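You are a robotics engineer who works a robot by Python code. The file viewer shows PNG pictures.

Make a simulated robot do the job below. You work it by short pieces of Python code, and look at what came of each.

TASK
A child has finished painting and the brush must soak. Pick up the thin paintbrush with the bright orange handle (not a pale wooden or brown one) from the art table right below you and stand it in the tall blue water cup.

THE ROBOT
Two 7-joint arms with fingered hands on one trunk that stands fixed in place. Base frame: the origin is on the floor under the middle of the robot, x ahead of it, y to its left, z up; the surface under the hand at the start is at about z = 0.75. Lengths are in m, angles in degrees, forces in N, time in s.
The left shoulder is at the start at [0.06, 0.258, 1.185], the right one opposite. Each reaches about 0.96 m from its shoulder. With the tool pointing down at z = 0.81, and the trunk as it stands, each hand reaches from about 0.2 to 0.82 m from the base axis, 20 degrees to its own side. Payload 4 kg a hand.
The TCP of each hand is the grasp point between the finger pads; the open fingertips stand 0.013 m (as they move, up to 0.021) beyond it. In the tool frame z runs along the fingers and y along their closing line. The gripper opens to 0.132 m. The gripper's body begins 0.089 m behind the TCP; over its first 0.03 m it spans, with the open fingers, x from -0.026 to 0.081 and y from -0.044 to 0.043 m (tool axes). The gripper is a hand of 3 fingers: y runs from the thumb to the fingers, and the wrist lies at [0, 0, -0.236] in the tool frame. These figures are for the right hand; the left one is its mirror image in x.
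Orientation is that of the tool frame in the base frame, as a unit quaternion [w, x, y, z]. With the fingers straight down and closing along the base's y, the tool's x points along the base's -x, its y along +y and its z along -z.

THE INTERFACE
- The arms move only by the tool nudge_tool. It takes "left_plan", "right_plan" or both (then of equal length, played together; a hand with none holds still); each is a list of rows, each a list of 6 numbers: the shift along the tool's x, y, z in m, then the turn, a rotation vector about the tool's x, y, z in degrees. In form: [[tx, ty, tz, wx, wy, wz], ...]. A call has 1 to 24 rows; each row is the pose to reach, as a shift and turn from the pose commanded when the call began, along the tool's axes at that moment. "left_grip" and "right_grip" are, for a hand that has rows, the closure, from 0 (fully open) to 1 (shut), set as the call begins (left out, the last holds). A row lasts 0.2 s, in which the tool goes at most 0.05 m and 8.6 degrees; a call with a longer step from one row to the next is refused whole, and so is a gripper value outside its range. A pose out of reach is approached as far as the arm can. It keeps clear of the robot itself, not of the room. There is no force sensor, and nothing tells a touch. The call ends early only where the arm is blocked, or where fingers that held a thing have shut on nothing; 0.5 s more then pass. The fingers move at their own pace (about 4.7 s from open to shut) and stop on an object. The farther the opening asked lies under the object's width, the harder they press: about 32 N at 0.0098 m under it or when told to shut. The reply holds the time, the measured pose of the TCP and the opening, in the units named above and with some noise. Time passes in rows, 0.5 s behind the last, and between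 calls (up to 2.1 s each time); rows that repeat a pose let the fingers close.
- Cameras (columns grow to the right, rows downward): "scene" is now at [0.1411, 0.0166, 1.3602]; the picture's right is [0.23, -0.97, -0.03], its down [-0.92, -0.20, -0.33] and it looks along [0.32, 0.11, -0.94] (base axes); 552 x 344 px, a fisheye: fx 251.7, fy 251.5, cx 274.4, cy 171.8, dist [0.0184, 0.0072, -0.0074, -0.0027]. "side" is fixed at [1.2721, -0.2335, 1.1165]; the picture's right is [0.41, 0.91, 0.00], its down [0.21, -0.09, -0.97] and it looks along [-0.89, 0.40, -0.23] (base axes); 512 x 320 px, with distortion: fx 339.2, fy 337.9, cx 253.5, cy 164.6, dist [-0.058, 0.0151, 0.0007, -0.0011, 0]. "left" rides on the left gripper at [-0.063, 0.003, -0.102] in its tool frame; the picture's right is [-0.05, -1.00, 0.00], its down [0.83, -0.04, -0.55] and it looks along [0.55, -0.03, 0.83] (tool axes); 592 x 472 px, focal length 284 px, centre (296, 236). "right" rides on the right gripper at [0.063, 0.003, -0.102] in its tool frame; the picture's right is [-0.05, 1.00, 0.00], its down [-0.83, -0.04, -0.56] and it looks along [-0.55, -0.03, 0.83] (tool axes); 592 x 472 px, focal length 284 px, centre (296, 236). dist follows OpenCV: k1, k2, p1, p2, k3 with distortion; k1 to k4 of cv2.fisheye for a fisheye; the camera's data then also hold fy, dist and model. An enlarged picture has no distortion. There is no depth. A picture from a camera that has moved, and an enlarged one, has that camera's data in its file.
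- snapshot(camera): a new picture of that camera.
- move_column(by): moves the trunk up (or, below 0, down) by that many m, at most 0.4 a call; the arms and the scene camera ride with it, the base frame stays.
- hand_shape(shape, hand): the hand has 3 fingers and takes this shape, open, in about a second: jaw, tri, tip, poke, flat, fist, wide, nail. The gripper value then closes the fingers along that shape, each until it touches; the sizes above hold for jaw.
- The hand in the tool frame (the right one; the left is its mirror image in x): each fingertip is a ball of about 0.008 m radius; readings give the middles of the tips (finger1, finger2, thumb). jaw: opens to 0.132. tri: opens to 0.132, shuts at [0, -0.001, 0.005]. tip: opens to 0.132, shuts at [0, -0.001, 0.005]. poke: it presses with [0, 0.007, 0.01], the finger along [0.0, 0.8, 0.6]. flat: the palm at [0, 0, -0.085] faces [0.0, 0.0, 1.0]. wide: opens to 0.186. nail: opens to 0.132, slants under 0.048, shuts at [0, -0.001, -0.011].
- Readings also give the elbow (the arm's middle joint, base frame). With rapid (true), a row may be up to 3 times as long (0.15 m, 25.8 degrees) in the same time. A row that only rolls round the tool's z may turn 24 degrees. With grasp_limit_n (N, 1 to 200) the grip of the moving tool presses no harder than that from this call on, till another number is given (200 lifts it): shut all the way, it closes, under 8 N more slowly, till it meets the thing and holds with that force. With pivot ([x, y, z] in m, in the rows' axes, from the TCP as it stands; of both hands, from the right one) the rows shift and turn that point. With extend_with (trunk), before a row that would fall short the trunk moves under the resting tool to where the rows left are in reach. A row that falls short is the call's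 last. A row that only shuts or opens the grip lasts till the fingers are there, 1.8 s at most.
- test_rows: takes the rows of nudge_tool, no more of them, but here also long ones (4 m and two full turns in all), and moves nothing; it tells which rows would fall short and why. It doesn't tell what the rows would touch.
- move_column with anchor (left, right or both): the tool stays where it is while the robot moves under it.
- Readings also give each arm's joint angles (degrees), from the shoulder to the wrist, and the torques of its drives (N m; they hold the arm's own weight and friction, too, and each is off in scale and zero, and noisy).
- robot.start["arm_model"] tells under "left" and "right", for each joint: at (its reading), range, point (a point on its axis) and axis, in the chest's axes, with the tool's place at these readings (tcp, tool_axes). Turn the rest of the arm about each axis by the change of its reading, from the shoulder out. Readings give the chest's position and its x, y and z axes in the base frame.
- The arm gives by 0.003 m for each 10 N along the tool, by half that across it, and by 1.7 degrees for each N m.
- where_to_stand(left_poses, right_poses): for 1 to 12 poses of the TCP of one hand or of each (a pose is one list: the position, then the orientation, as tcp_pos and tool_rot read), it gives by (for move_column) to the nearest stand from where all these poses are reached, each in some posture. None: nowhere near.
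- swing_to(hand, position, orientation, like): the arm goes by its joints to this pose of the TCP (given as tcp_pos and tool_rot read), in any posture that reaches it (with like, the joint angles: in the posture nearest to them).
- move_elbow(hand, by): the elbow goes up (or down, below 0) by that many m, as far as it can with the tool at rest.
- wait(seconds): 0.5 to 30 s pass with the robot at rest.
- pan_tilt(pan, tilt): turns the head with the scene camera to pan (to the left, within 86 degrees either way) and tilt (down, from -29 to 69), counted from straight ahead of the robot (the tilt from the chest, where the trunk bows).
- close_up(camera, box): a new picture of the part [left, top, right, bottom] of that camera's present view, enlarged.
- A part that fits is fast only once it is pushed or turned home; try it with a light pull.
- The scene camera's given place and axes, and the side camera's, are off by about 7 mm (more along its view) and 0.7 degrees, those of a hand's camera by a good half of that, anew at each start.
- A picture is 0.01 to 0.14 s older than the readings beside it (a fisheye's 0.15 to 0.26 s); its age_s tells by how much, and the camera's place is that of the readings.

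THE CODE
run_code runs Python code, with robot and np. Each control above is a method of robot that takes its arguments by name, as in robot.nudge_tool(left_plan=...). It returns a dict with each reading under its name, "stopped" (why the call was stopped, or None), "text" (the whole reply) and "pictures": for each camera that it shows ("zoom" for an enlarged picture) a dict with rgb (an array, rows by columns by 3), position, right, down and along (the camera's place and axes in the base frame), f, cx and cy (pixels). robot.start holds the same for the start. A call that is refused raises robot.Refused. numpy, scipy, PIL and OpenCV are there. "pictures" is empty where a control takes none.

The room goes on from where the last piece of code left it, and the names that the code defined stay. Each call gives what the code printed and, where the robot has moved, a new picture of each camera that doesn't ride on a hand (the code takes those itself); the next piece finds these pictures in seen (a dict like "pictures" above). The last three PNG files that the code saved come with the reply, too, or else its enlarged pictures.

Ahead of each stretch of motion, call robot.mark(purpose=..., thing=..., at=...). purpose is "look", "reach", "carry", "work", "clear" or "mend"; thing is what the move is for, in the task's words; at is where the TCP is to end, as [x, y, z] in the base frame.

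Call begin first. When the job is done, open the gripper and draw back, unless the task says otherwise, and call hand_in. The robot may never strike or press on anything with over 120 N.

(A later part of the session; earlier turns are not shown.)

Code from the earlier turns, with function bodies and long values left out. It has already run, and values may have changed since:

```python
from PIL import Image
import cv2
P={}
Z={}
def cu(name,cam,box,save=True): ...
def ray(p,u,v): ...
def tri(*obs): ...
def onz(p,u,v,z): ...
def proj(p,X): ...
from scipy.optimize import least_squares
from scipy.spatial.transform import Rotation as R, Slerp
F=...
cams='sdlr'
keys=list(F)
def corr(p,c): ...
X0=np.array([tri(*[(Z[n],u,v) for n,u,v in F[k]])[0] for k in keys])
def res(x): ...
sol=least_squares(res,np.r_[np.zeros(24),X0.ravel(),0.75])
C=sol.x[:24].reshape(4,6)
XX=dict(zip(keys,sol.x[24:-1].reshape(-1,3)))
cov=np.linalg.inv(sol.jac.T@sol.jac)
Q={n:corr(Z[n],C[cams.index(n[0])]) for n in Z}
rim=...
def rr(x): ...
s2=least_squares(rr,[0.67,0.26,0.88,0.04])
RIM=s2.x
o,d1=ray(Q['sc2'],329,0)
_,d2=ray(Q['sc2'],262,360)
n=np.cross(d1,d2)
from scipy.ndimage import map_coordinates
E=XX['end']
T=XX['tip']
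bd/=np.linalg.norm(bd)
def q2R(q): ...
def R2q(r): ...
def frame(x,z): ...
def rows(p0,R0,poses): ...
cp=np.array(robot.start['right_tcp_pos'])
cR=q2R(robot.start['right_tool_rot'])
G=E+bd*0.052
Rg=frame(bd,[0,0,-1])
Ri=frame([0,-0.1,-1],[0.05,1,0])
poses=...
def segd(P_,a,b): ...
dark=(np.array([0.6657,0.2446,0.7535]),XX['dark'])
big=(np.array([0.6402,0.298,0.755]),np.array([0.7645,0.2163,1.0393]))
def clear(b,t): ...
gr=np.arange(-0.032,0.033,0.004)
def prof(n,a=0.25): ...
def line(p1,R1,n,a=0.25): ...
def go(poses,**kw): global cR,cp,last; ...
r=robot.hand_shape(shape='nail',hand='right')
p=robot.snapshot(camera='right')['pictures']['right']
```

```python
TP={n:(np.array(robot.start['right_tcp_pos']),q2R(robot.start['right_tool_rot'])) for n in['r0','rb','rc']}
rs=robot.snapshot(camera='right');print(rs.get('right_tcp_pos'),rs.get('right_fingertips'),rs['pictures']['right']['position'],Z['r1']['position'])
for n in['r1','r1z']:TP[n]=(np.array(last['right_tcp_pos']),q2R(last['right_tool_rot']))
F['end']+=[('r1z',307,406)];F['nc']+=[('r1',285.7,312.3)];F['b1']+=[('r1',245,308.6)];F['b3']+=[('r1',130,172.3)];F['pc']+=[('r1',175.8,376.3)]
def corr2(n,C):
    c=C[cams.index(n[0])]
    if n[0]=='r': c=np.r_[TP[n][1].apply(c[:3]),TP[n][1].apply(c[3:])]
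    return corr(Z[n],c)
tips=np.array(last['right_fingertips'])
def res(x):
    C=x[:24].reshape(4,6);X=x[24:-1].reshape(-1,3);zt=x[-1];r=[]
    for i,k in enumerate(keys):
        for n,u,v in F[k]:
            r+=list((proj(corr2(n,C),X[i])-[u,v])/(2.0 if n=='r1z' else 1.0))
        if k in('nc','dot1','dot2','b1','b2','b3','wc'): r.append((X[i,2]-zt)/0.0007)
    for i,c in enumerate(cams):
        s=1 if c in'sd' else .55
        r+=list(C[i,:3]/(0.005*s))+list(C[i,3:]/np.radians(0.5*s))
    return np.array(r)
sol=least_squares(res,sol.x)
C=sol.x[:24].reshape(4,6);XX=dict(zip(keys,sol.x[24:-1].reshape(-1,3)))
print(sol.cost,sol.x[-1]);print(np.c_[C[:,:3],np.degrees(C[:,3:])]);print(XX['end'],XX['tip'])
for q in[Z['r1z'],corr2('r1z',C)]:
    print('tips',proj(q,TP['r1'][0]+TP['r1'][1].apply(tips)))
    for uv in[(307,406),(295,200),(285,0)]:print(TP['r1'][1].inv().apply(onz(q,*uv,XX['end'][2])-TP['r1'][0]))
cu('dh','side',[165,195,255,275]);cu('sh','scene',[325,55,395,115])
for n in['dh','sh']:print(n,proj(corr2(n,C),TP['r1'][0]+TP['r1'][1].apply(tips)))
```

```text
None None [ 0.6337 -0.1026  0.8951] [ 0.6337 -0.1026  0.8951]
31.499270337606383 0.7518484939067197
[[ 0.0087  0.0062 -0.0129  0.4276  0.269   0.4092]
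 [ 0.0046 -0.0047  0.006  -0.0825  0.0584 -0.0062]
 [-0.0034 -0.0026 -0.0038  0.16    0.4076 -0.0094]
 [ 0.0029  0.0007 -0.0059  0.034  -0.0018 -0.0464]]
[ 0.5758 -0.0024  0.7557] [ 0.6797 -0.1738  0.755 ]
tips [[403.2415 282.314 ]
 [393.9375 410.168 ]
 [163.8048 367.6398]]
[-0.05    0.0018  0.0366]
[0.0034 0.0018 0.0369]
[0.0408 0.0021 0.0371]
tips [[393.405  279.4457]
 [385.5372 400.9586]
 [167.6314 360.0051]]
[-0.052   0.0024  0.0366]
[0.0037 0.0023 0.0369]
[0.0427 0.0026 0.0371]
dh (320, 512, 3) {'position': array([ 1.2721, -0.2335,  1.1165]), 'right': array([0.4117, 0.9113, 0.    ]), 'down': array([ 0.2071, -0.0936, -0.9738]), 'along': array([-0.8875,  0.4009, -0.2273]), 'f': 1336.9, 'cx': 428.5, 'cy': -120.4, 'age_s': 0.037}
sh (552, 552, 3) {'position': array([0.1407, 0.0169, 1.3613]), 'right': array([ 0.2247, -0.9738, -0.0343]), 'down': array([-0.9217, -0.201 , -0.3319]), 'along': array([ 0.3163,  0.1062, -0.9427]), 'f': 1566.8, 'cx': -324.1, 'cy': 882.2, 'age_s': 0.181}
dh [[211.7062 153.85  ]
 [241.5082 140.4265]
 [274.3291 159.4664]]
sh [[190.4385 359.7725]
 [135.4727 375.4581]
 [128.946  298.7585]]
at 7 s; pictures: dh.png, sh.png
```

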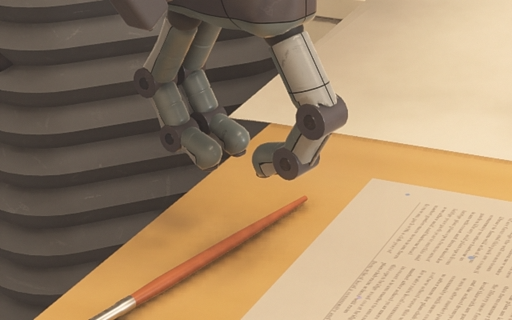

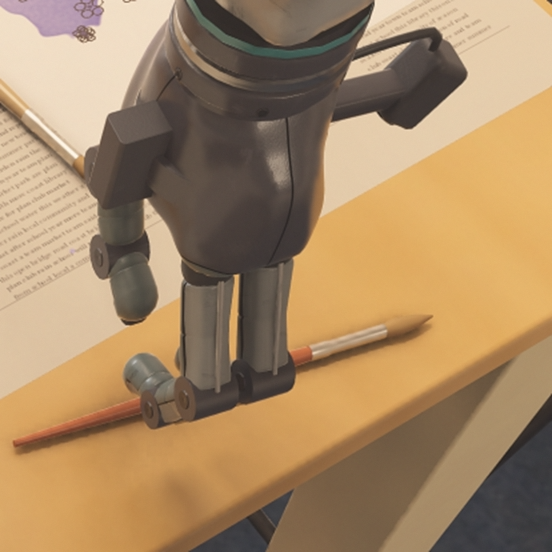

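```python
TO={'r1z':[(393,266),(390,388),(180,342)],'dh':[(207,153),(235,140),(267,157)],'sh':[None,(143,372),(135,300)]}
W=TP['r1'][0]+TP['r1'][1].apply(tips)
def res2(x):
    C=x[:24].reshape(4,6);r=list(res(x))
    for n in TO:
        for i,uv in enumerate(TO[n]):
            if uv: r+=list((proj(corr2(n,C),W[i])-uv)/(5 if n=='r1z' else 2.5))
    return np.array(r)
sol=least_squares(res2,sol.x)
C=sol.x[:24].reshape(4,6);XX=dict(zip(keys,sol.x[24:-1].reshape(-1,3)));ZT=sol.x[-1]
print(sol.cost,ZT);print(np.c_[C[:,:3],np.degrees(C[:,3:])]);print(XX['end'],XX['tip'],sol.fun[-16:])
q=corr2('r1z',C)
for uv in[(307,406),(295,200),(285,0)]:print(onz(q,*uv,XX['end'][2]),TP['r1'][1].inv().apply(onz(q,*uv,XX['end'][2])-TP['r1'][0]))
Q={n:corr2(n,C) for n in Z}
s2=least_squares(rr,RIM);RIM=s2.x;print(RIM)
cu('dh2','side',[190,220,235,250])
```

```text
42.79233863763448 0.7510446765209321
[[ 0.006   0.0079 -0.011   0.4945  0.2504  0.4177]
 [ 0.0075 -0.0041  0.0062 -0.0092  0.0835 -0.0253]
 [-0.0036  0.0007 -0.0018  0.2326  0.4142  0.0013]
 [ 0.0011 -0.0009 -0.0076 -0.319   0.2938 -0.1344]]
[ 0.5754 -0.      0.7548] [ 0.6797 -0.1723  0.7539] [ 1.0428  0.1397 -0.0573  0.3048 -1.4208  1.2554  0.4823  0.1982  1.2006
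  0.0663  1.4452  0.8499 -0.6842  0.9284 -0.124  -0.8227]
[0.5744 0.0005 0.7548] [-0.0547  0.0019  0.0374]
[ 0.6038 -0.0475  0.7548] [0.0017 0.0017 0.0377]
[ 0.6242 -0.0814  0.7548] [0.0412 0.002  0.0379]
[0.661  0.2759 0.8807 0.0441]
dh2 (320, 512, 3) {'position': array([ 1.2721, -0.2335,  1.1165]), 'right': array([0.4117, 0.9113, 0.    ]), 'down': array([ 0.2071, -0.0936, -0.9738]), 'along': array([-0.8875,  0.4009, -0.2273]), 'f': 3565.0, 'cx': 688.1, 'cy': -585.4, 'age_s': 0.037}
at 7 s; pictures: dh2.png
```

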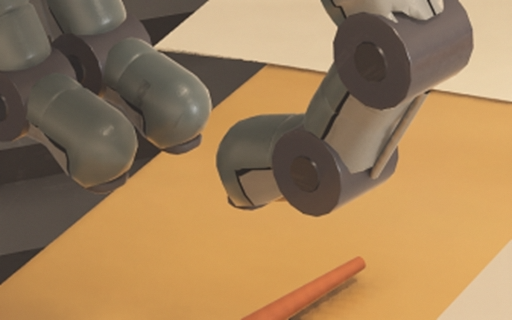

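```python
G=np.array([0.6012,-0.0441,0.748])
robot.mark(purpose='reach',thing='paintbrush with the orange handle',at=G.tolist())
go(line(G,Rg,6,0.4))
cu('r2z','right',[196,110,396,290]);cu('dh3','side',[180,230,240,275])
```

```text
time: 8.2
left_tcp_pos: [0.5719, 0.2882, 1.1456]
right_tcp_pos: [0.6026, -0.0447, 0.7494]
right_tool_rot: [0.002, 0.872, -0.49, 0.002]
right_opening: 0.0168
right_shape: nail
right_fingertips: [[0.0115, 0.0175, -0.0114], [-0.0122, 0.0167, -0.011], [-0.0005, -0.0181, -0.0128]]
right_joint angles: [81.6, 17.8, -92.4, 63.2, -101.8, 76.0, 16.0]
right_joint torques: [21.58, 0.99, 10.93, 1.95, 0.62, -0.21, -0.18]
right_elbow: [0.3761, -0.3314, 1.0846]
right joints allow a turn about the tool's z of: [160.0, -180.0]
trunk travel left (down, up): [-0.219, 0.243]
chest position: [0.0262, 0.0011, 1.1903]
chest axes: [[0.9879, -0.0002, -0.1552], [0.0, 1.0, -0.0011], [0.1552, 0.001, 0.9879]]
head pan, tilt: [13.1, 61.9]
cmd [ 0.6012 -0.0441  0.748 ] [ 0.    -0.871  0.491  0.   ]
r2z (472, 592, 3) {'position': array([ 0.6326, -0.1008,  0.8525]), 'right': array([-0.881 , -0.4731,  0.0021]), 'down': array([-0.3938,  0.7357,  0.5511]), 'along': array([-0.2622,  0.4846, -0.8344]), 'f': 744.0, 'cx': 296.0, 'cy': 330.4, 'age_s': 0.022}
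dh3 (320, 512, 3) {'position': array([ 1.2721, -0.2335,  1.1165]), 'right': array([0.4117, 0.9113, 0.    ]), 'down': array([ 0.2071, -0.0936, -0.9738]), 'along': array([-0.8875,  0.4009, -0.2273]), 'f': 2365.4, 'cx': 561.1, 'cy': -458.7, 'age_s': 0.036}
at 8 s; pictures: scene, side, r2z.png, dh3.png
```

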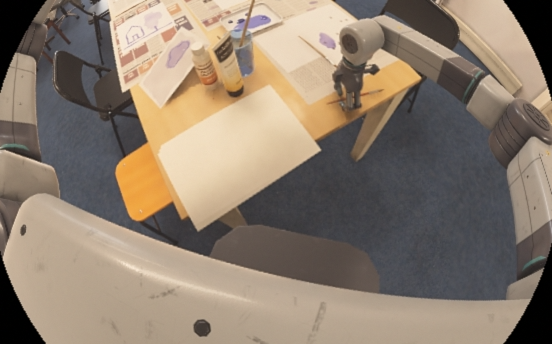

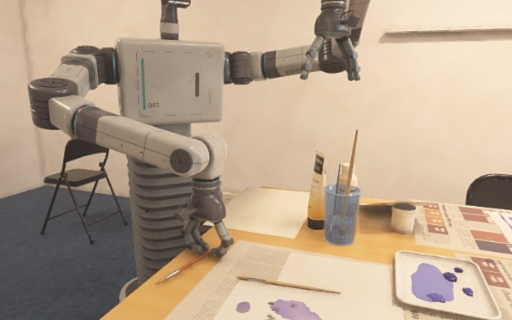

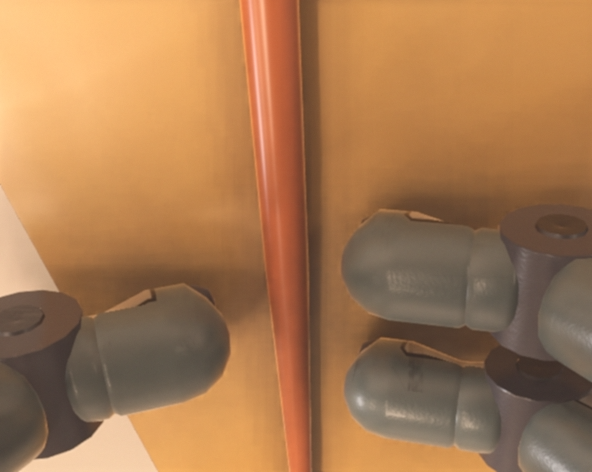

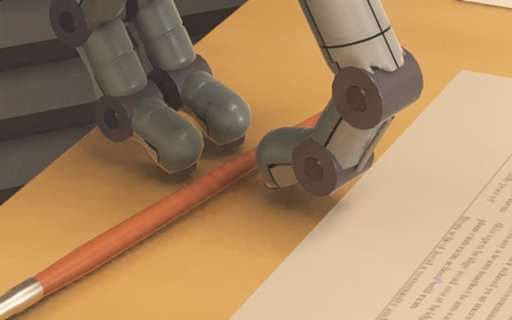

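```python
G=np.array([0.6012,-0.0441,0.746])
robot.mark(purpose='reach',thing='paintbrush with the orange handle',at=G.tolist())
go([(G,Rg)])
go([(G,Rg)],right_grip=1.0,grasp_limit_n=5)
cu('r3z','right',[196,110,396,290]);cu('dh4','side',[180,230,240,275])
```

```text
time: 8.8
left_tcp_pos: [0.572, 0.2882, 1.1455]
right_tcp_pos: [0.6017, -0.0452, 0.7488]
right_tool_rot: [0.002, 0.872, -0.49, 0.002]
right_opening: 0.0168
right_shape: nail
right_fingertips: [[0.0115, 0.0175, -0.0114], [-0.0122, 0.0167, -0.011], [-0.0005, -0.0181, -0.0128]]
right_joint angles: [81.4, 17.8, -92.4, 63.2, -101.9, 75.8, 16.0]
right_joint torques: [20.95, 0.82, 11.38, 2.09, 0.64, -0.18, -0.25]
right_elbow: [0.3761, -0.3323, 1.0878]
right joints allow a turn about the tool's z of: [160.0, -180.0]
trunk travel left (down, up): [-0.219, 0.243]
chest position: [0.0263, 0.001, 1.1903]
chest axes: [[0.9879, -0.0002, -0.1552], [0.0, 1.0, -0.001], [0.1552, 0.001, 0.9879]]
head pan, tilt: [13.1, 61.9]
cmd [ 0.6012 -0.0441  0.746 ] [-0.     0.871 -0.491  0.   ]
time: 10.1
left_tcp_pos: [0.5721, 0.2882, 1.1454]
right_tcp_pos: [0.6018, -0.0452, 0.7489]
right_tool_rot: [0.001, 0.872, -0.49, 0.001]
right_opening: 0.0028
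right_shape: nail
right_fingertips: [[0.0112, 0.0084, -0.0113], [-0.0126, 0.0073, -0.0108], [0.0, -0.0111, -0.0116]]
right_joint angles: [81.4, 17.8, -92.4, 63.2, -101.8, 75.9, 16.0]
right_joint torques: [21.48, 0.56, 10.55, 2.4, 0.71, -0.12, -0.13]
right_elbow: [0.3761, -0.3323, 1.0878]
right joints allow a turn about the tool's z of: [160.0, -180.0]
trunk travel left (down, up): [-0.219, 0.243]
chest position: [0.0263, 0.0011, 1.1903]
chest axes: [[0.9879, -0.0002, -0.1553], [0.0, 1.0, -0.0011], [0.1553, 0.0011, 0.9879]]
head pan, tilt: [13.1, 61.9]
cmd [ 0.6012 -0.0441  0.746 ] [-0.     0.871 -0.491  0.   ]
r3z (472, 592, 3) {'position': array([ 0.6316, -0.0994,  0.8498]), 'right': array([-0.8811, -0.473 ,  0.0013]), 'down': array([-0.394 ,  0.7354,  0.5513]), 'along': array([-0.2617,  0.4851, -0.8344]), 'f': 744.0, 'cx': 296.0, 'cy': 330.4, 'age_s': 0.03}
dh4 (320, 512, 3) {'position': array([ 1.2721, -0.2335,  1.1165]), 'right': array([0.4117, 0.9113, 0.    ]), 'down': array([ 0.2071, -0.0936, -0.9738]), 'along': array([-0.8875,  0.4009, -0.2273]), 'f': 2365.4, 'cx': 561.1, 'cy': -458.7, 'age_s': 0.044}
at 10 s; pictures: scene, side, r3z.png, dh4.png
```

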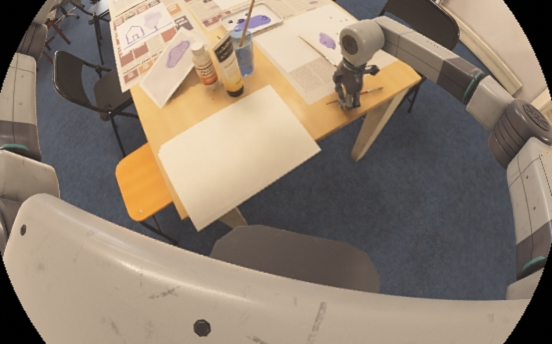

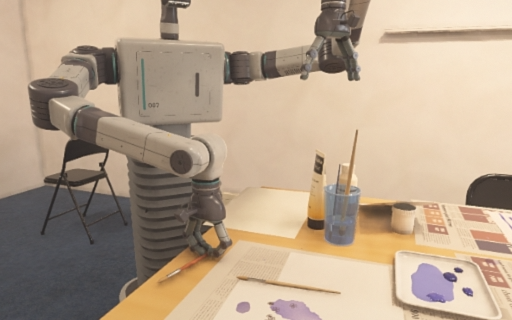

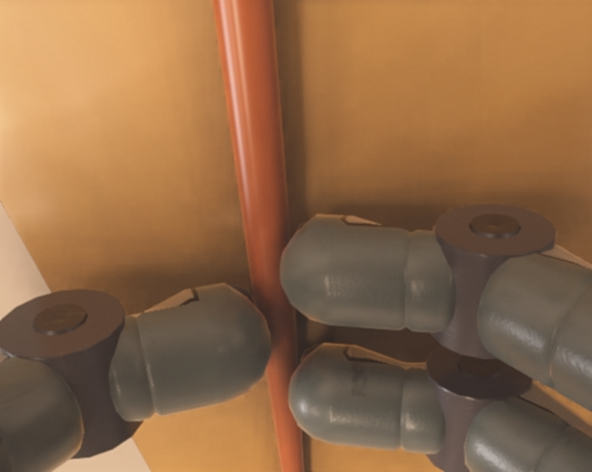

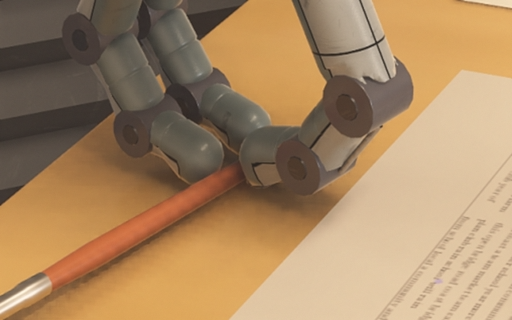

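```python
robot.mark(purpose='carry',thing='paintbrush with the orange handle',at=[0.655,0.254,0.915])
go([(G+[0,0,z],Rg) for z in[0.006,0.014,0.022,0.030,0.038,0.046,0.054]])
cu('r4z','right',[196,110,396,290],False);cu('dh5','side',[145,200,255,280]);cu('sh5','scene',[325,55,395,115])
p=robot.snapshot(camera='right')['pictures']['right'];Z['r4']=p
Image.fromarray(np.hstack([p['rgb'],Z['r4z']['rgb']])).save('r.png')
```

```text
time: 11.9
left_tcp_pos: [0.5719, 0.2882, 1.1455]
right_tcp_pos: [0.6012, -0.0448, 0.8028]
right_tool_rot: [0.001, 0.872, -0.49, 0.001]
right_opening: 0.0019
right_shape: nail
right_fingertips: [[0.0112, 0.0084, -0.0113], [-0.0126, 0.0073, -0.0108], [0.0, -0.0111, -0.0116]]
right_joint angles: [85.4, 19.8, -90.8, 68.0, -100.1, 80.4, 17.9]
right_joint torques: [22.0, 0.9, 12.15, 2.75, 0.79, -0.08, -0.22]
right_elbow: [0.3823, -0.3431, 1.1133]
right joints allow a turn about the tool's z of: [150.0, -190.0]
trunk travel left (down, up): [-0.219, 0.243]
chest position: [0.0262, 0.0011, 1.1903]
chest axes: [[0.9879, -0.0002, -0.1552], [0.0, 1.0, -0.0011], [0.1552, 0.0011, 0.9879]]
head pan, tilt: [13.1, 61.9]
cmd [ 0.6012 -0.0441  0.8   ] [-0.     0.871 -0.491  0.   ]
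r4z (472, 592, 3) {'position': array([ 0.6319, -0.1016,  0.9042]), 'right': array([-0.8814, -0.4726,  0.0022]), 'down': array([-0.393 ,  0.7357,  0.5517]), 'along': array([-0.2622,  0.4853, -0.834 ]), 'f': 744.0, 'cx': 296.0, 'cy': 330.4, 'age_s': 0.039}
dh5 (320, 512, 3) {'position': array([ 1.2721, -0.2335,  1.1165]), 'right': array([0.4117, 0.9113, 0.    ]), 'down': array([ 0.2071, -0.0936, -0.9738]), 'along': array([-0.8875,  0.4009, -0.2273]), 'f': 1331.2, 'cx': 468.0, 'cy': -139.7, 'age_s': 0.019}
sh5 (552, 552, 3) {'position': array([0.1407, 0.017 , 1.3613]), 'right': array([ 0.2247, -0.9738, -0.0342]), 'down': array([-0.9216, -0.201 , -0.3319]), 'along': array([ 0.3164,  0.1061, -0.9427]), 'f': 1566.8, 'cx': -324.1, 'cy': 882.2, 'age_s': 0.163}
at 12 s; pictures: scene, side, dh5.png, sh5.png, r.png
```

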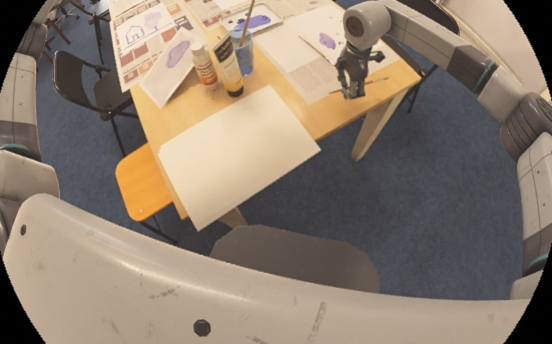

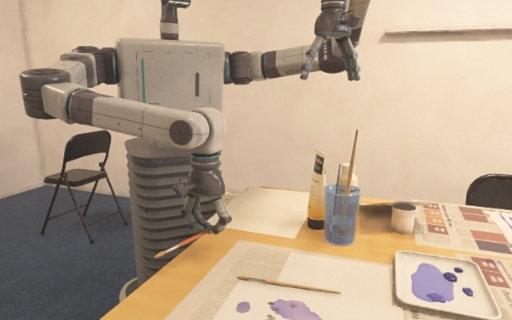

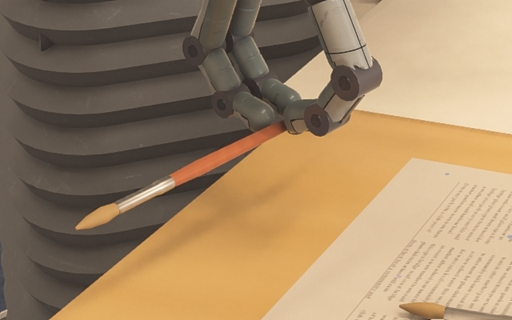

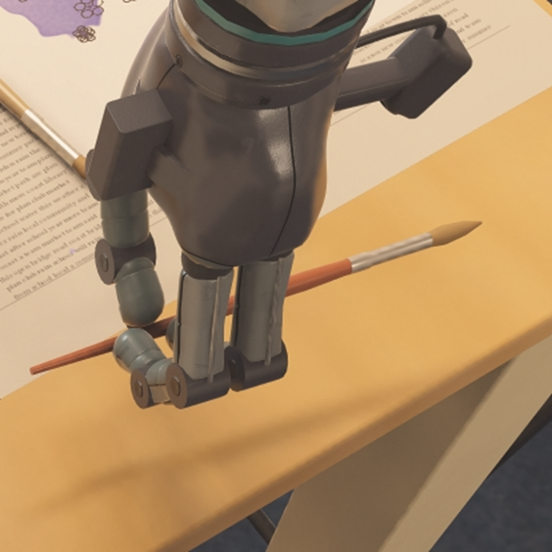

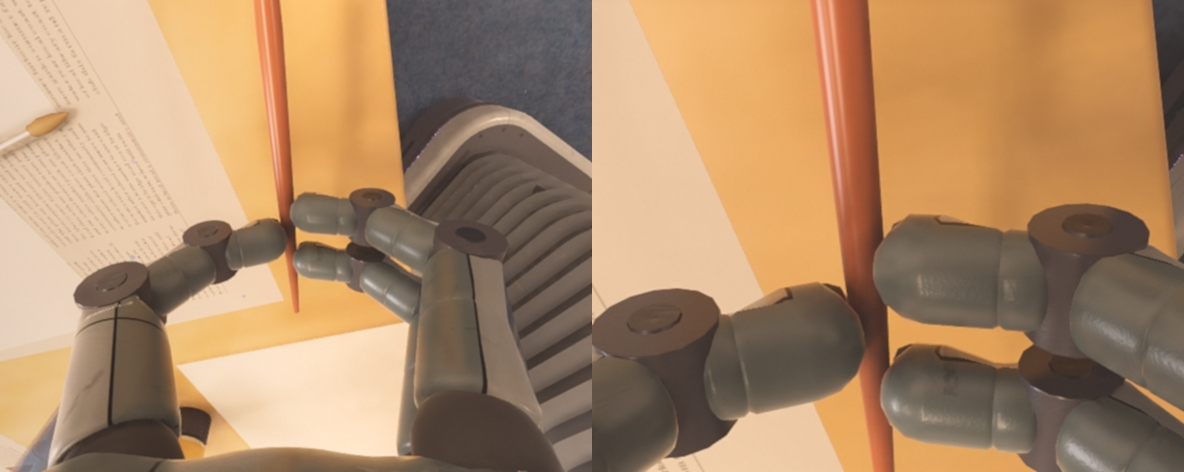

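```python
mp=np.array(last['right_tcp_pos']);mR=q2R(last['right_tool_rot'])
for n in['r4','r4z']:TP[n]=(mp,mR)
for n in['dh5','sh5','r4','r4z']:Q[n]=corr2(n,C)
t,e=tri((Q['dh5'],75,229),(Q['sh5'],482,222.5));tipT=mR.inv().apply(t-mp);print(t,e,tipT)
f,e=tri((Q['dh5'],173,181),(Q['sh5'],351,265));print(f,e,mR.inv().apply(f-mp))
en,e=tri((Q['r4'],297,312),(Q['sh5'],31,371));endT=mR.inv().apply(en-mp);print(en,e,endT,np.linalg.norm(t-en))
print('darktip',tri((Q['lc'],355,67),(Q['dc2'],210,277),(Q['sc2'],338,461),(Q['rc'],352,268)))
dark=(tri((Q['lc'],355,67),(Q['dc2'],210,277),(Q['sc2'],338,461),(Q['rc'],352,268))[0],XX['dark'])
# big brush axis from four views
L={'sc2':[(329,0),(262,360)],'dc':[(268.5,23),(246,165)],'lc':[(290,0),(215,138)],'rc':[(478,290),(530,470)]}
def rl(x):
    out=[]
    for n,(a,b) in L.items():
        o,d1=ray(Q[n],*a);_,d2=ray(Q[n],*b);nn=np.cross(d1,d2);nn/=np.linalg.norm(nn)
        out+=[(np.r_[x[:2],0.77]-o)@nn,(np.r_[x[2:],0.92]-o)@nn]
    return out
s3=least_squares(rl,[.64,.3,.7,.25]);a=np.r_[s3.x[:2],.77];b=np.r_[s3.x[2:],.92];print(s3.fun)
big=(a+(b-a)*(-0.1),a+(b-a)*(0.27/0.15));print('big',big,'dark',dark)
for tx in[-0.016,-0.008,0,0.008]:
  line_=[]
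  for ty in [-0.032,-0.026,-0.02]:
    best=max((clear(RIM[:2]+[bx,by],RIM[:2]+[tx,ty]),bx,by) for bx in np.arange(-.03,.031,.002) for by in np.arange(-.03,.031,.002) if bx*bx+by*by<0.031**2)
    line_.append('%4.1f(%3d,%3d)'%tuple(np.round(np.array(best)*1000,1)))
  print('%3d'%round(tx*1000),' '.join(line_))
print('tube',tri((Q['lc'],352,321),(Q['sc2'],209,224)),tri((Q['dc2'],167,231),(Q['sc'],267,482)))
```

```text
[ 0.6808 -0.1699  0.8108] [0.0009, 0.0009] [ 0.1482 -0.0029 -0.0076]
[ 0.6491 -0.1183  0.8104] [0.0005, 0.0005] [ 0.0877 -0.0027 -0.0073]
[0.5754 0.0015 0.8054] [0.0005, 0.0005] [-0.0529 -0.002  -0.0027] 0.20123508346824714
darktip (array([0.6642, 0.2464, 0.753 ]), [0.0018, 0.0004, 0.003, 0.0018])
[ 0.0003 -0.0017  0.0004 -0.0004  0.0003  0.0003  0.0003 -0.0013]
big (array([0.6361, 0.2998, 0.755 ]), array([0.7682, 0.2155, 1.04  ])) dark (array([0.6642, 0.2464, 0.753 ]), array([0.6108, 0.3042, 0.9309]))
-16 10.8( 18, -8) 10.7( 18,-12)  9.8( 16,-14)
 -8 11.4( 16,-10) 10.8( 16,-14)  9.5( 16,-16)
  0 10.8( 14,-10) 10.0( 14,-14)  8.6( 14,-18)
  8 10.0( 12,-10)  9.3( 14,-16)  7.5( 12,-18)
tube (array([0.6049, 0.2611, 0.957 ]), [0.0002, 0.0002]) (array([0.5685, 0.2709, 0.7511]), [0.0006, 0.0006])
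at 12 s; pictures: none, as the robot has not moved
```

```python
def onx(n,u,v,x):
    o,d=ray(Q[n],u,v);o=mR.inv().apply(o-mp);d=mR.inv().apply(d);return o+d*(x-o[0])/d[0]
fd=onx('r4z',494,226,0.021);td=onx('r4z',61,319,0.009);fm=onx('r4',470,236,0.022);tm=onx('r4',113,277,0.010)
print(fd,td,fm,tm)
def handpts(op=0):
    out=[]
    for x,ch in[(0.012,[(0.008,-0.011),fd[1:],fm[1:],(0.03,-0.09)]),(-0.012,[(0.008,-0.011),fd[1:],fm[1:],(0.03,-0.09)]),(0,[(-0.011,-0.0116),td[1:],tm[1:],(-0.03,-0.09)])]:
        ch=np.array(ch,float);ch[:3,0]+=np.sign(ch[0,0])*op/2
        for i in range(3):
            for s in np.linspace(0,1,8):out.append([x,*(ch[i]*(1-s)+ch[i+1]*s),0.008+0.001*(i+s)])
    return np.array(out)
th=np.linspace(0,2*np.pi,200);rimP=np.c_[RIM[0]+RIM[3]*np.cos(th),RIM[1]+RIM[3]*np.sin(th),np.full(200,RIM[2])]
tube=(np.array([0.5685+0.02,0.265,0.78]),np.array([0.6049,0.2611,0.957]))
def hclear(p,r,op=0):
    H=handpts(op);Wp=p+r.apply(H[:,:3])
    return np.round(1000*np.array([(np.linalg.norm(Wp[:,None]-rimP[None],axis=2).min(1)-H[:,3]).min()-0.0015,(segd(Wp,*big)-H[:,3]).min()-0.0055,(segd(Wp,*tube)-H[:,3]).min()-0.006,(segd(Wp,*dark)-H[:,3]).min()-0.003]),1)
bT=(tipT-endT)/np.linalg.norm(tipT-endT)
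def pose_for(tip,dirn,yaw=3):
    r=frame(dirn,[np.sin(np.radians(yaw)),np.cos(np.radians(yaw)),0])*frame(bT,[0,0,1]).inv()
    return tip-r.apply(tipT),r
bot=np.r_[RIM[:2]+[0.014,-0.011],0.76];top=np.r_[RIM[:2]+[-0.004,-0.031],0.92];dn=(bot-top)/np.linalg.norm(bot-top)
tipat=lambda z:bot+dn*(z-bot[2])/dn[2]
print('brush clear',clear(bot[:2],top[:2]))
for z in[0.9,0.85,0.82,0.79,0.77,0.765,0.76]:
    p,r=pose_for(tipat(z),dn);print(z,p,hclear(p,r),hclear(p,r,0.025))
p2,R2=pose_for(tipat(0.90),dn);p1=np.array([0.615,-0.01,1.09])
sl=Slerp([0,1],R.concatenate([cR,R2]))
carry=[((1-s)**2*cp+2*s*(1-s)*p1+s*s*p2,sl(min(1,s))) for s in prof(19,0.3)]
for p,r in carry:print(p,p+r.apply(tipT),p+r.apply([0,0,-0.236]),hclear(p,r))
print(robot.test_rows(right_plan=rows(cp,cR,carry+[pose_for(tipat(z),dn) for z in[0.86,0.82,0.79,0.765]]))['text'])
```

```text
[ 0.021   0.0276 -0.0173] [ 0.009  -0.0344 -0.0163] [ 0.022   0.047  -0.0461] [ 0.01   -0.0567 -0.0421]
brush clear 0.010499008240908485
0.9 [0.6407 0.2332 1.0466] [141.1  60.2  69.1 118.1] [141.6  50.2  67.2 116.6]
0.85 [0.6463 0.2394 0.9966] [90.4 41.  29.5 80.8] [90.9 32.4 25.8 78.5]
0.82 [0.6497 0.2432 0.9666] [60.  31.4 22.  65.6] [60.6 22.7 16.9 62.8]
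0.79 [0.6531 0.2469 0.9366] [29.7 21.8 22.6 52.3] [30.2 13.1 15.9 49.5]
0.77 [0.6553 0.2494 0.9166] [ 9.5 15.5 23.3 43.4] [10.   8.5 16.  40.6]
0.765 [0.6559 0.2501 0.9116] [ 4.4 14.1 23.6 41.2] [ 4.9  8.  16.1 38.4]
0.76 [0.6565 0.2507 0.9066] [-0.6 13.  23.9 38.9] [-0.1  7.8 16.3 36.2]
[ 0.6014 -0.0436  0.8038] [ 0.6804 -0.1692  0.8099] [ 0.6019 -0.0463  1.0398] [237.8 266.6 267.6 264.5]
[ 0.6019 -0.0421  0.8151] [ 0.6801 -0.1684  0.8164] [ 0.6041 -0.0528  1.0509] [236.7 264.4 267.7 268.3]
[ 0.6029 -0.0393  0.8334] [ 0.6795 -0.1663  0.8266] [ 0.6075 -0.0632  1.0681] [235.8 260.7 267.4 274.3]
[ 0.6043 -0.0345  0.8576] [ 0.6786 -0.1618  0.8396] [ 0.6122 -0.0769  1.0897] [236.2 255.4 266.4 280.8]
[ 0.6061 -0.0271  0.8867] [ 0.6773 -0.1533  0.8544] [ 0.6176 -0.0929  1.1131] [238.5 248.3 264.1 284.8]
[ 0.6084 -0.0162  0.9188] [ 0.6754 -0.1391  0.8695] [ 0.6235 -0.1094  1.1351] [236.9 239.  257.1 287.3]
[ 0.611  -0.0024  0.9487] [ 0.6732 -0.1196  0.8822] [ 0.6288 -0.1229  1.1508] [235.4 228.4 246.9 286.9]
[0.6137 0.0137 0.9747] [ 0.671  -0.0956  0.8922] [ 0.633  -0.132   1.1593] [233.9 216.4 236.4 283.4]
[0.6165 0.0322 0.997 ] [ 0.6687 -0.067   0.8997] [ 0.6363 -0.1363  1.161 ] [231.5 203.2 223.7 275. ]
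[0.6195 0.0531 1.0155] [ 0.6664 -0.0341  0.905 ] [ 0.6385 -0.1355  1.1561] [226.6 187.9 210.3 262.7]
[0.6226 0.0763 1.0303] [0.6643 0.0028 0.9082] [ 0.6398 -0.1291  1.1452] [217.5 169.8 195.6 248.6]
[0.6258 0.1019 1.0413] [0.6625 0.0436 0.9098] [ 0.64   -0.1169  1.1286] [203.8 150.4 177.2 229.7]
[0.6292 0.1299 1.0485] [0.661  0.0879 0.9097] [ 0.6394 -0.0986  1.1068] [188.8 130.2 153.7 206.4]
[0.6326 0.1588 1.0519] [0.6599 0.1334 0.9082] [ 0.638  -0.0752  1.0817] [173.7 110.  129.6 181.9]
[0.6354 0.1843 1.0521] [0.6594 0.173  0.906 ] [ 0.6363 -0.0516  1.0581] [161.4  92.2 108.5 160.3]
[0.6377 0.2051 1.0506] [0.6592 0.205  0.9037] [ 0.6347 -0.0305  1.0381] [152.4  77.7  90.9 142.5]
[0.6394 0.2206 1.0487] [0.6592 0.2284 0.9017] [ 0.6334 -0.014   1.0231] [146.1  67.7  78.5 129.1]
[0.6404 0.23   1.0472] [0.6592 0.2426 0.9004] [ 0.6326 -0.0035  1.0138] [142.3  62.   71.3 120.8]
[0.6407 0.2332 1.0466] [0.6593 0.2474 0.9   ] [0.6323 0.0001 1.0107] [141.1  60.2  69.1 118.1]
every row is in reach
right fingertips at the last pose, as now bent (base frame): [[0.649, 0.241, 0.9], [0.646, 0.238, 0.923], [0.666, 0.237, 0.913]]
at 12 s; pictures: scene, side
```

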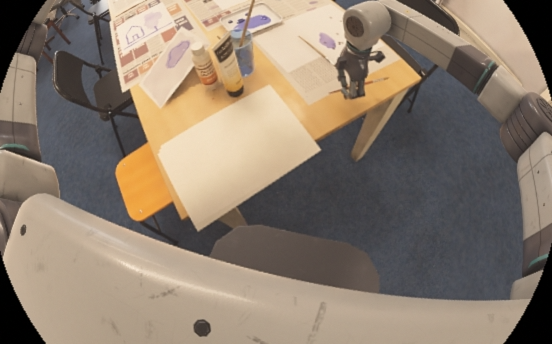

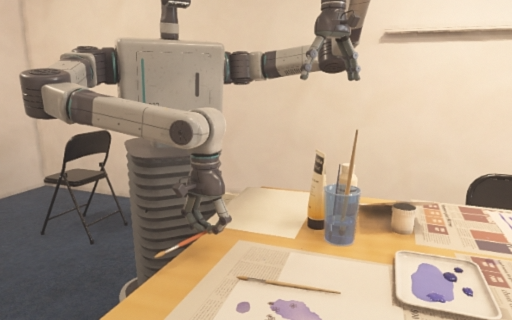

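```python
YAW=7
p2,R2=pose_for(tipat(0.90),dn,YAW)
sl=Slerp([0,1],R.concatenate([cR,R2]))
carry=[((1-s)**2*cp+2*s*(1-s)*p1+s*s*p2,sl(min(1,s))) for s in prof(20,0.3)]
robot.mark(purpose='carry',thing='paintbrush with the orange handle',at=pose_for(tipat(0.765),dn,YAW)[0].tolist())
go(carry)
cu('dc6','side',[280,95,400,250]);cu('sc6','scene',[200,0,280,85]);cu('lc6','left',[240,0,420,140])
```

```text
STOPPED stopped in row 15 (right hand): the held thing left the tool; the commanded pose is now the measured one
time: 15.3
left_tcp_pos: [0.5719, 0.2877, 1.1457]
right_tcp_pos: [0.6322, 0.1613, 1.0548]
right_tool_rot: [-0.514, 0.559, -0.494, -0.423]
right_opening: 0.0001
right_shape: nail
right_fingertips: [[0.0119, 0.0043, -0.0118], [-0.0123, 0.004, -0.0125], [0.0005, -0.0069, -0.0131]]
right_joint angles: [62.5, 13.7, -55.3, 69.1, -56.7, 47.9, 5.7]
right_joint torques: [20.82, -0.58, 9.53, 6.36, 0.7, -0.4, -0.18]
right_elbow: [0.3402, -0.3138, 1.0011]
right joints allow a turn about the tool's z of: [230.0, -180.0]
trunk travel left (down, up): [-0.219, 0.243]
chest position: [0.0259, 0.0009, 1.1898]
chest axes: [[0.9877, -0.0002, -0.1563], [0.0001, 1.0, -0.001], [0.1563, 0.0009, 0.9877]]
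head pan, tilt: [13.1, 61.9]
stopped in row 15 (right hand): the held thing left the tool; the commanded pose is now the measured one
cmd [0.6322 0.1613 1.0548] [-0.514  0.559 -0.494 -0.423]
dc6 (320, 512, 3) {'position': array([ 1.2721, -0.2335,  1.1165]), 'right': array([0.4117, 0.9113, 0.    ]), 'down': array([ 0.2071, -0.0936, -0.9738]), 'along': array([-0.8875,  0.4009, -0.2273]), 'f': 687.5, 'cx': 78.2, 'cy': 143.7, 'age_s': 0.05}
sc6 (552, 552, 3) {'position': array([0.1412, 0.0169, 1.3601]), 'right': array([ 0.2246, -0.9738, -0.0346]), 'down': array([-0.9221, -0.2009, -0.3309]), 'along': array([ 0.3153,  0.1062, -0.943 ]), 'f': 1166.2, 'cx': 470.5, 'cy': 969.8, 'age_s': 0.16}
lc6 (472, 592, 3) {'position': array([0.6354, 0.2907, 1.2493]), 'right': array([ 0.0538, -0.9985,  0.0016]), 'down': array([-0.8299, -0.0438,  0.5562]), 'along': array([-0.5553, -0.0313, -0.8311]), 'f': 933.2, 'cx': 184.2, 'cy': 776.2, 'age_s': 0.033}
at 15 s; pictures: scene, side, dc6.png, sc6.png, lc6.png
```

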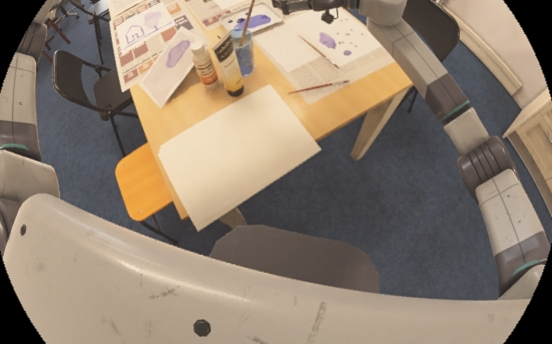

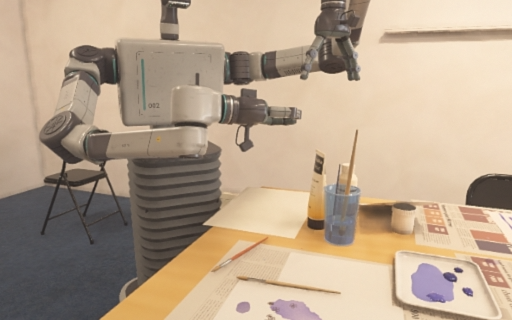

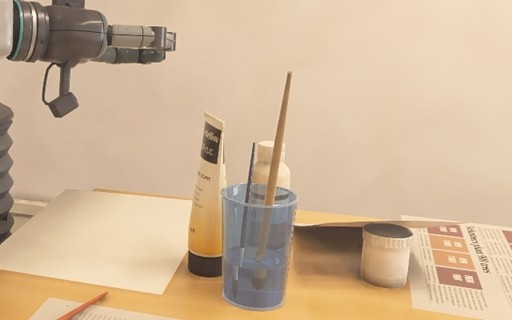

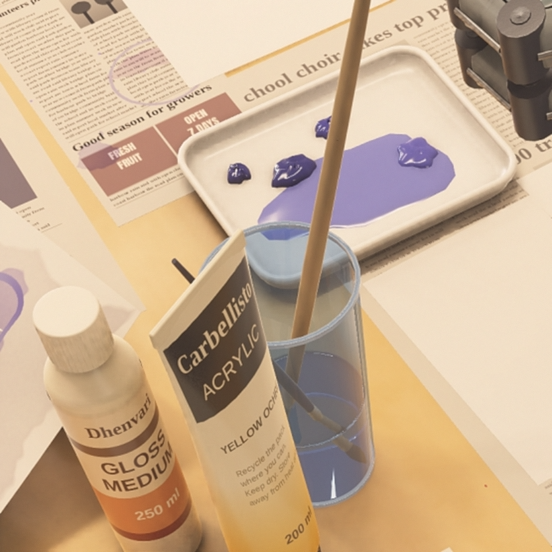

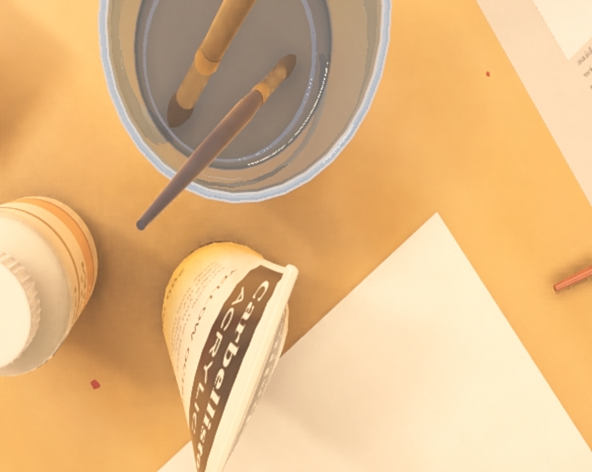

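```python
mp=np.array(last['right_tcp_pos']);mR=q2R(last['right_tool_rot'])
cu('lf','left',[460,20,570,108]);cu('db7','side',[200,225,285,280]);cu('sb7','scene',[280,55,360,115])
```

```text
lf (472, 592, 3) {'position': array([0.6354, 0.2907, 1.2493]), 'right': array([ 0.0538, -0.9985,  0.0016]), 'down': array([-0.8299, -0.0438,  0.5562]), 'along': array([-0.5553, -0.0313, -0.8311]), 'f': 1521.9, 'cx': -878.6, 'cy': 1158.5, 'age_s': 0.033}
db7 (320, 512, 3) {'position': array([ 1.2721, -0.2335,  1.1165]), 'right': array([0.4117, 0.9113, 0.    ]), 'down': array([ 0.2071, -0.0936, -0.9738]), 'along': array([-0.8875,  0.4009, -0.2273]), 'f': 1940.0, 'cx': 319.2, 'cy': -347.4, 'age_s': 0.05}
sb7 (552, 552, 3) {'position': array([0.1412, 0.0169, 1.3601]), 'right': array([ 0.2246, -0.9738, -0.0346]), 'down': array([-0.9221, -0.2009, -0.3309]), 'along': array([ 0.3153,  0.1062, -0.943 ]), 'f': 1542.2, 'cx': -34.8, 'cy': 853.4, 'age_s': 0.16}
at 15 s; pictures: lf.png, db7.png, sb7.png
```

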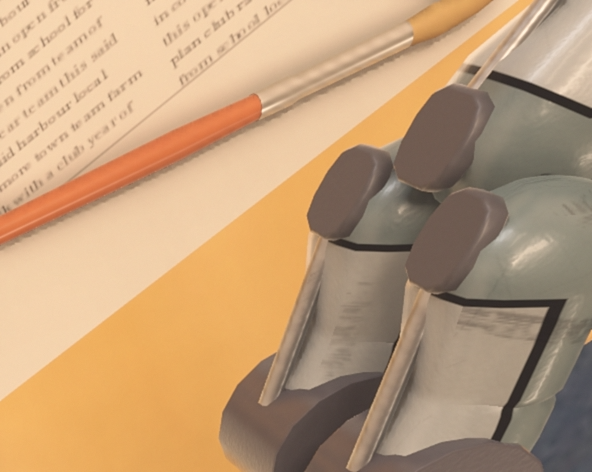

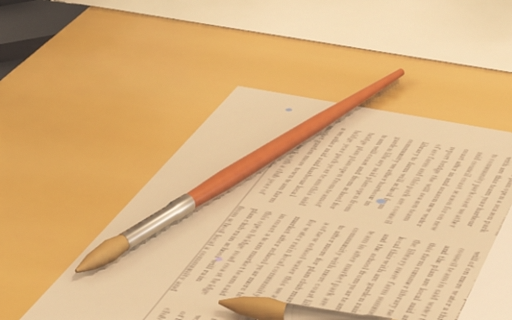

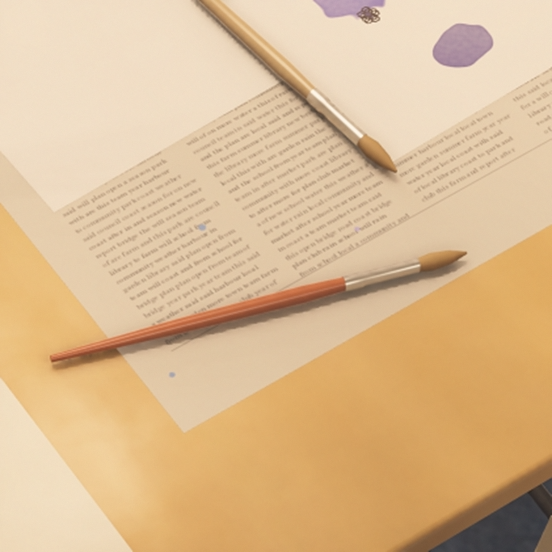

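```python
cu('rf','right',[242,195,342,275]);cu('lb7','left',[390,0,592,130]);cu('df','side',[255,95,320,136])
```

```text
rf (472, 592, 3) {'position': array([0.6358, 0.0497, 1.0039]), 'right': array([-0.9937,  0.0259, -0.1084]), 'down': array([-0.1084, -0.4525,  0.8852]), 'along': array([-0.026 ,  0.8913,  0.4525]), 'f': 1674.1, 'cx': 319.6, 'cy': 241.9, 'age_s': 0.036}
lb7 (472, 592, 3) {'position': array([0.6354, 0.2907, 1.2493]), 'right': array([ 0.0538, -0.9985,  0.0016]), 'down': array([-0.8299, -0.0438,  0.5562]), 'along': array([-0.5553, -0.0313, -0.8311]), 'f': 831.6, 'cx': -275.5, 'cy': 691.6, 'age_s': 0.033}
df (320, 512, 3) {'position': array([ 1.2721, -0.2335,  1.1165]), 'right': array([0.4117, 0.9113, 0.    ]), 'down': array([ 0.2071, -0.0936, -0.9738]), 'along': array([-0.8875,  0.4009, -0.2273]), 'f': 2612.3, 'cx': -7.3, 'cy': 541.0, 'age_s': 0.05}
at 15 s; pictures: rf.png, lb7.png, df.png
```

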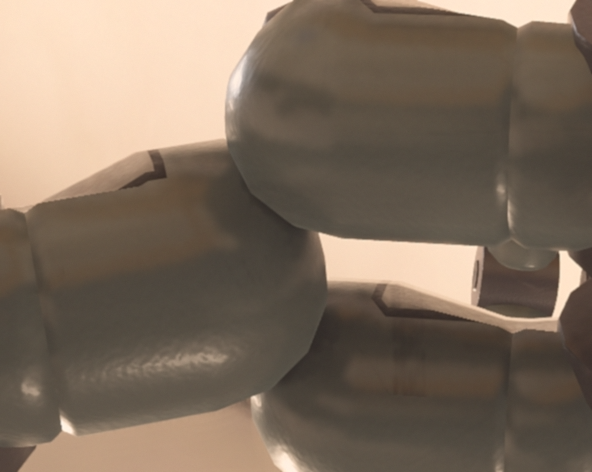

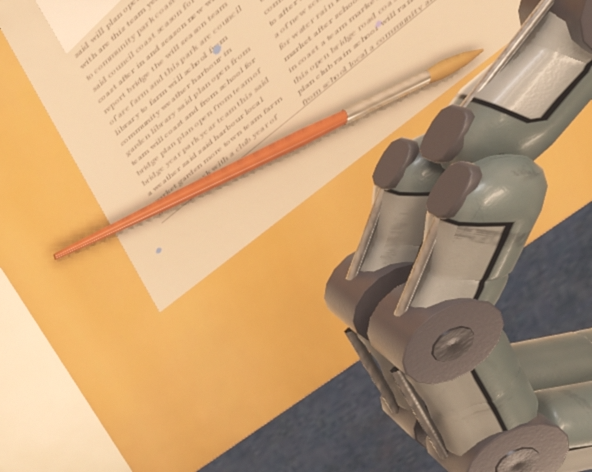

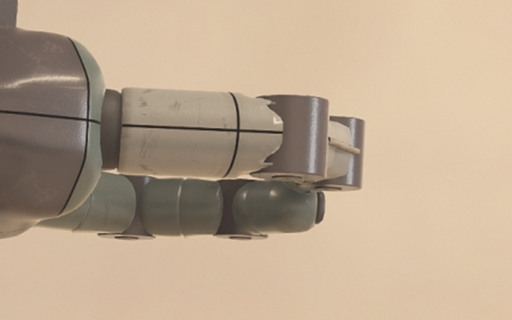

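```python
TP['rf']=(mp,mR)
for n in['lf','db7','sb7','lb7','df','rf','dh2','dh3','dh4']:Q[n]=corr2(n,C)
E2,e=tri((Q['db7'],403,72),(Q['sb7'],51,358),(Q['lb7'],55,257));print('end',E2,e)
T2,e=tri((Q['db7'],75,271),(Q['sb7'],468,252),(Q['lb7'],483,50));print('tip',T2,e)
print('fer',tri((Q['db7'],192,202),(Q['sb7'],345,284),(Q['lb7'],346,117.5)))
print('b1',tri((Q['db7'],289,110),(Q['sb7'],172,375),(Q['lb7'],158.5,250.5)),XX['b1'])
print('b2',tri((Q['db7'],381,201),(Q['sb7'],202,227.5),(Q['lb7'],216.5,49)),XX['b2'])
print('nc',tri((Q['db7'],238,86),(Q['sb7'],185,433),(Q['lb7'],160,312)),XX['nc'])
print('pale tip',tri((Q['db7'],219,302),(Q['sb7'],397,173)),tri((Q['dn'],171,272),(Q['sn'],472,56)))
print('nails',onx('lf',485,193,-0.012),onx('lf',372,148,0.012),onx('lf',420,188,0),onx('lf',425,290,-0.012),onx('lf',320,235,0.012),onx('lf',470,87,0))
a=cv2.cvtColor(Z['r3z']['rgb'],cv2.COLOR_RGB2GRAY).astype(np.float32);b=cv2.cvtColor(Z['r4z']['rgb'],cv2.COLOR_RGB2GRAY).astype(np.float32)
for nm,(l,t,r_,bt) in {'f1':(290,205,560,330),'f2':(300,340,540,450),'th':(10,280,262,430)}.items():
    w=np.eye(2,3,dtype=np.float32)
    cc,w=cv2.findTransformECC(a[t:bt,l:r_],b[t:bt,l:r_],w,cv2.MOTION_TRANSLATION);print(nm,cc,w[:,2])
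Image.fromarray(np.hstack([Z['r3z']['rgb'][170:472,160:420],Z['r4z']['rgb'][170:472,160:420]])).resize((1560,906),Image.LANCZOS).save('cmp.png')
Image.fromarray(Z['dh4']['rgb'][70:230,110:370]).resize((1300,800),Image.LANCZOS).save('cmp2.png')
Image.fromarray(Z['dh5']['rgb'][70:160,205:351]).resize((1300,800),Image.LANCZOS).save('cmp3.png')
```

```text
end [0.5847 0.1158 0.7553] [0.0005, 0.0003, 0.0004]
tip [ 0.6806 -0.0613  0.7549] [0.0004, 0.0003, 0.0005]
fer (array([ 0.6519, -0.0081,  0.7554]), [0.0013, 0.0007, 0.0006])
b1 (array([0.5899, 0.0601, 0.751 ]), [0.0, 0.0001, 0.0001]) [0.5899 0.0602 0.7511]
b2 (array([0.6745, 0.0619, 0.7509]), [0.0002, 0.0001, 0.0002]) [0.6743 0.062  0.7508]
nc (array([0.5604, 0.0488, 0.7512]), [0.0001, 0.0004, 0.0003]) [0.5605 0.0489 0.7513]
pale tip (array([ 0.7201, -0.0228,  0.7551]), [0.0001, 0.0001]) (array([ 0.7205, -0.0226,  0.7555]), [0.0004, 0.0004])
nails [-0.012  -0.0033 -0.0066] [ 0.012  -0.0033 -0.0067] [ 0.     -0.0017 -0.0071] [-0.012   0.0053 -0.0063] [ 0.012   0.0052 -0.0061] [ 0.     -0.0105 -0.0065]
f1 0.45341500435768717 [-8.7426 22.1232]
f2 0.6553608486102198 [11.2021 19.5453]
th 0.7529128362301544 [0.2975 2.2509]
at 15 s; pictures: cmp.png, cmp2.png, cmp3.png
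```

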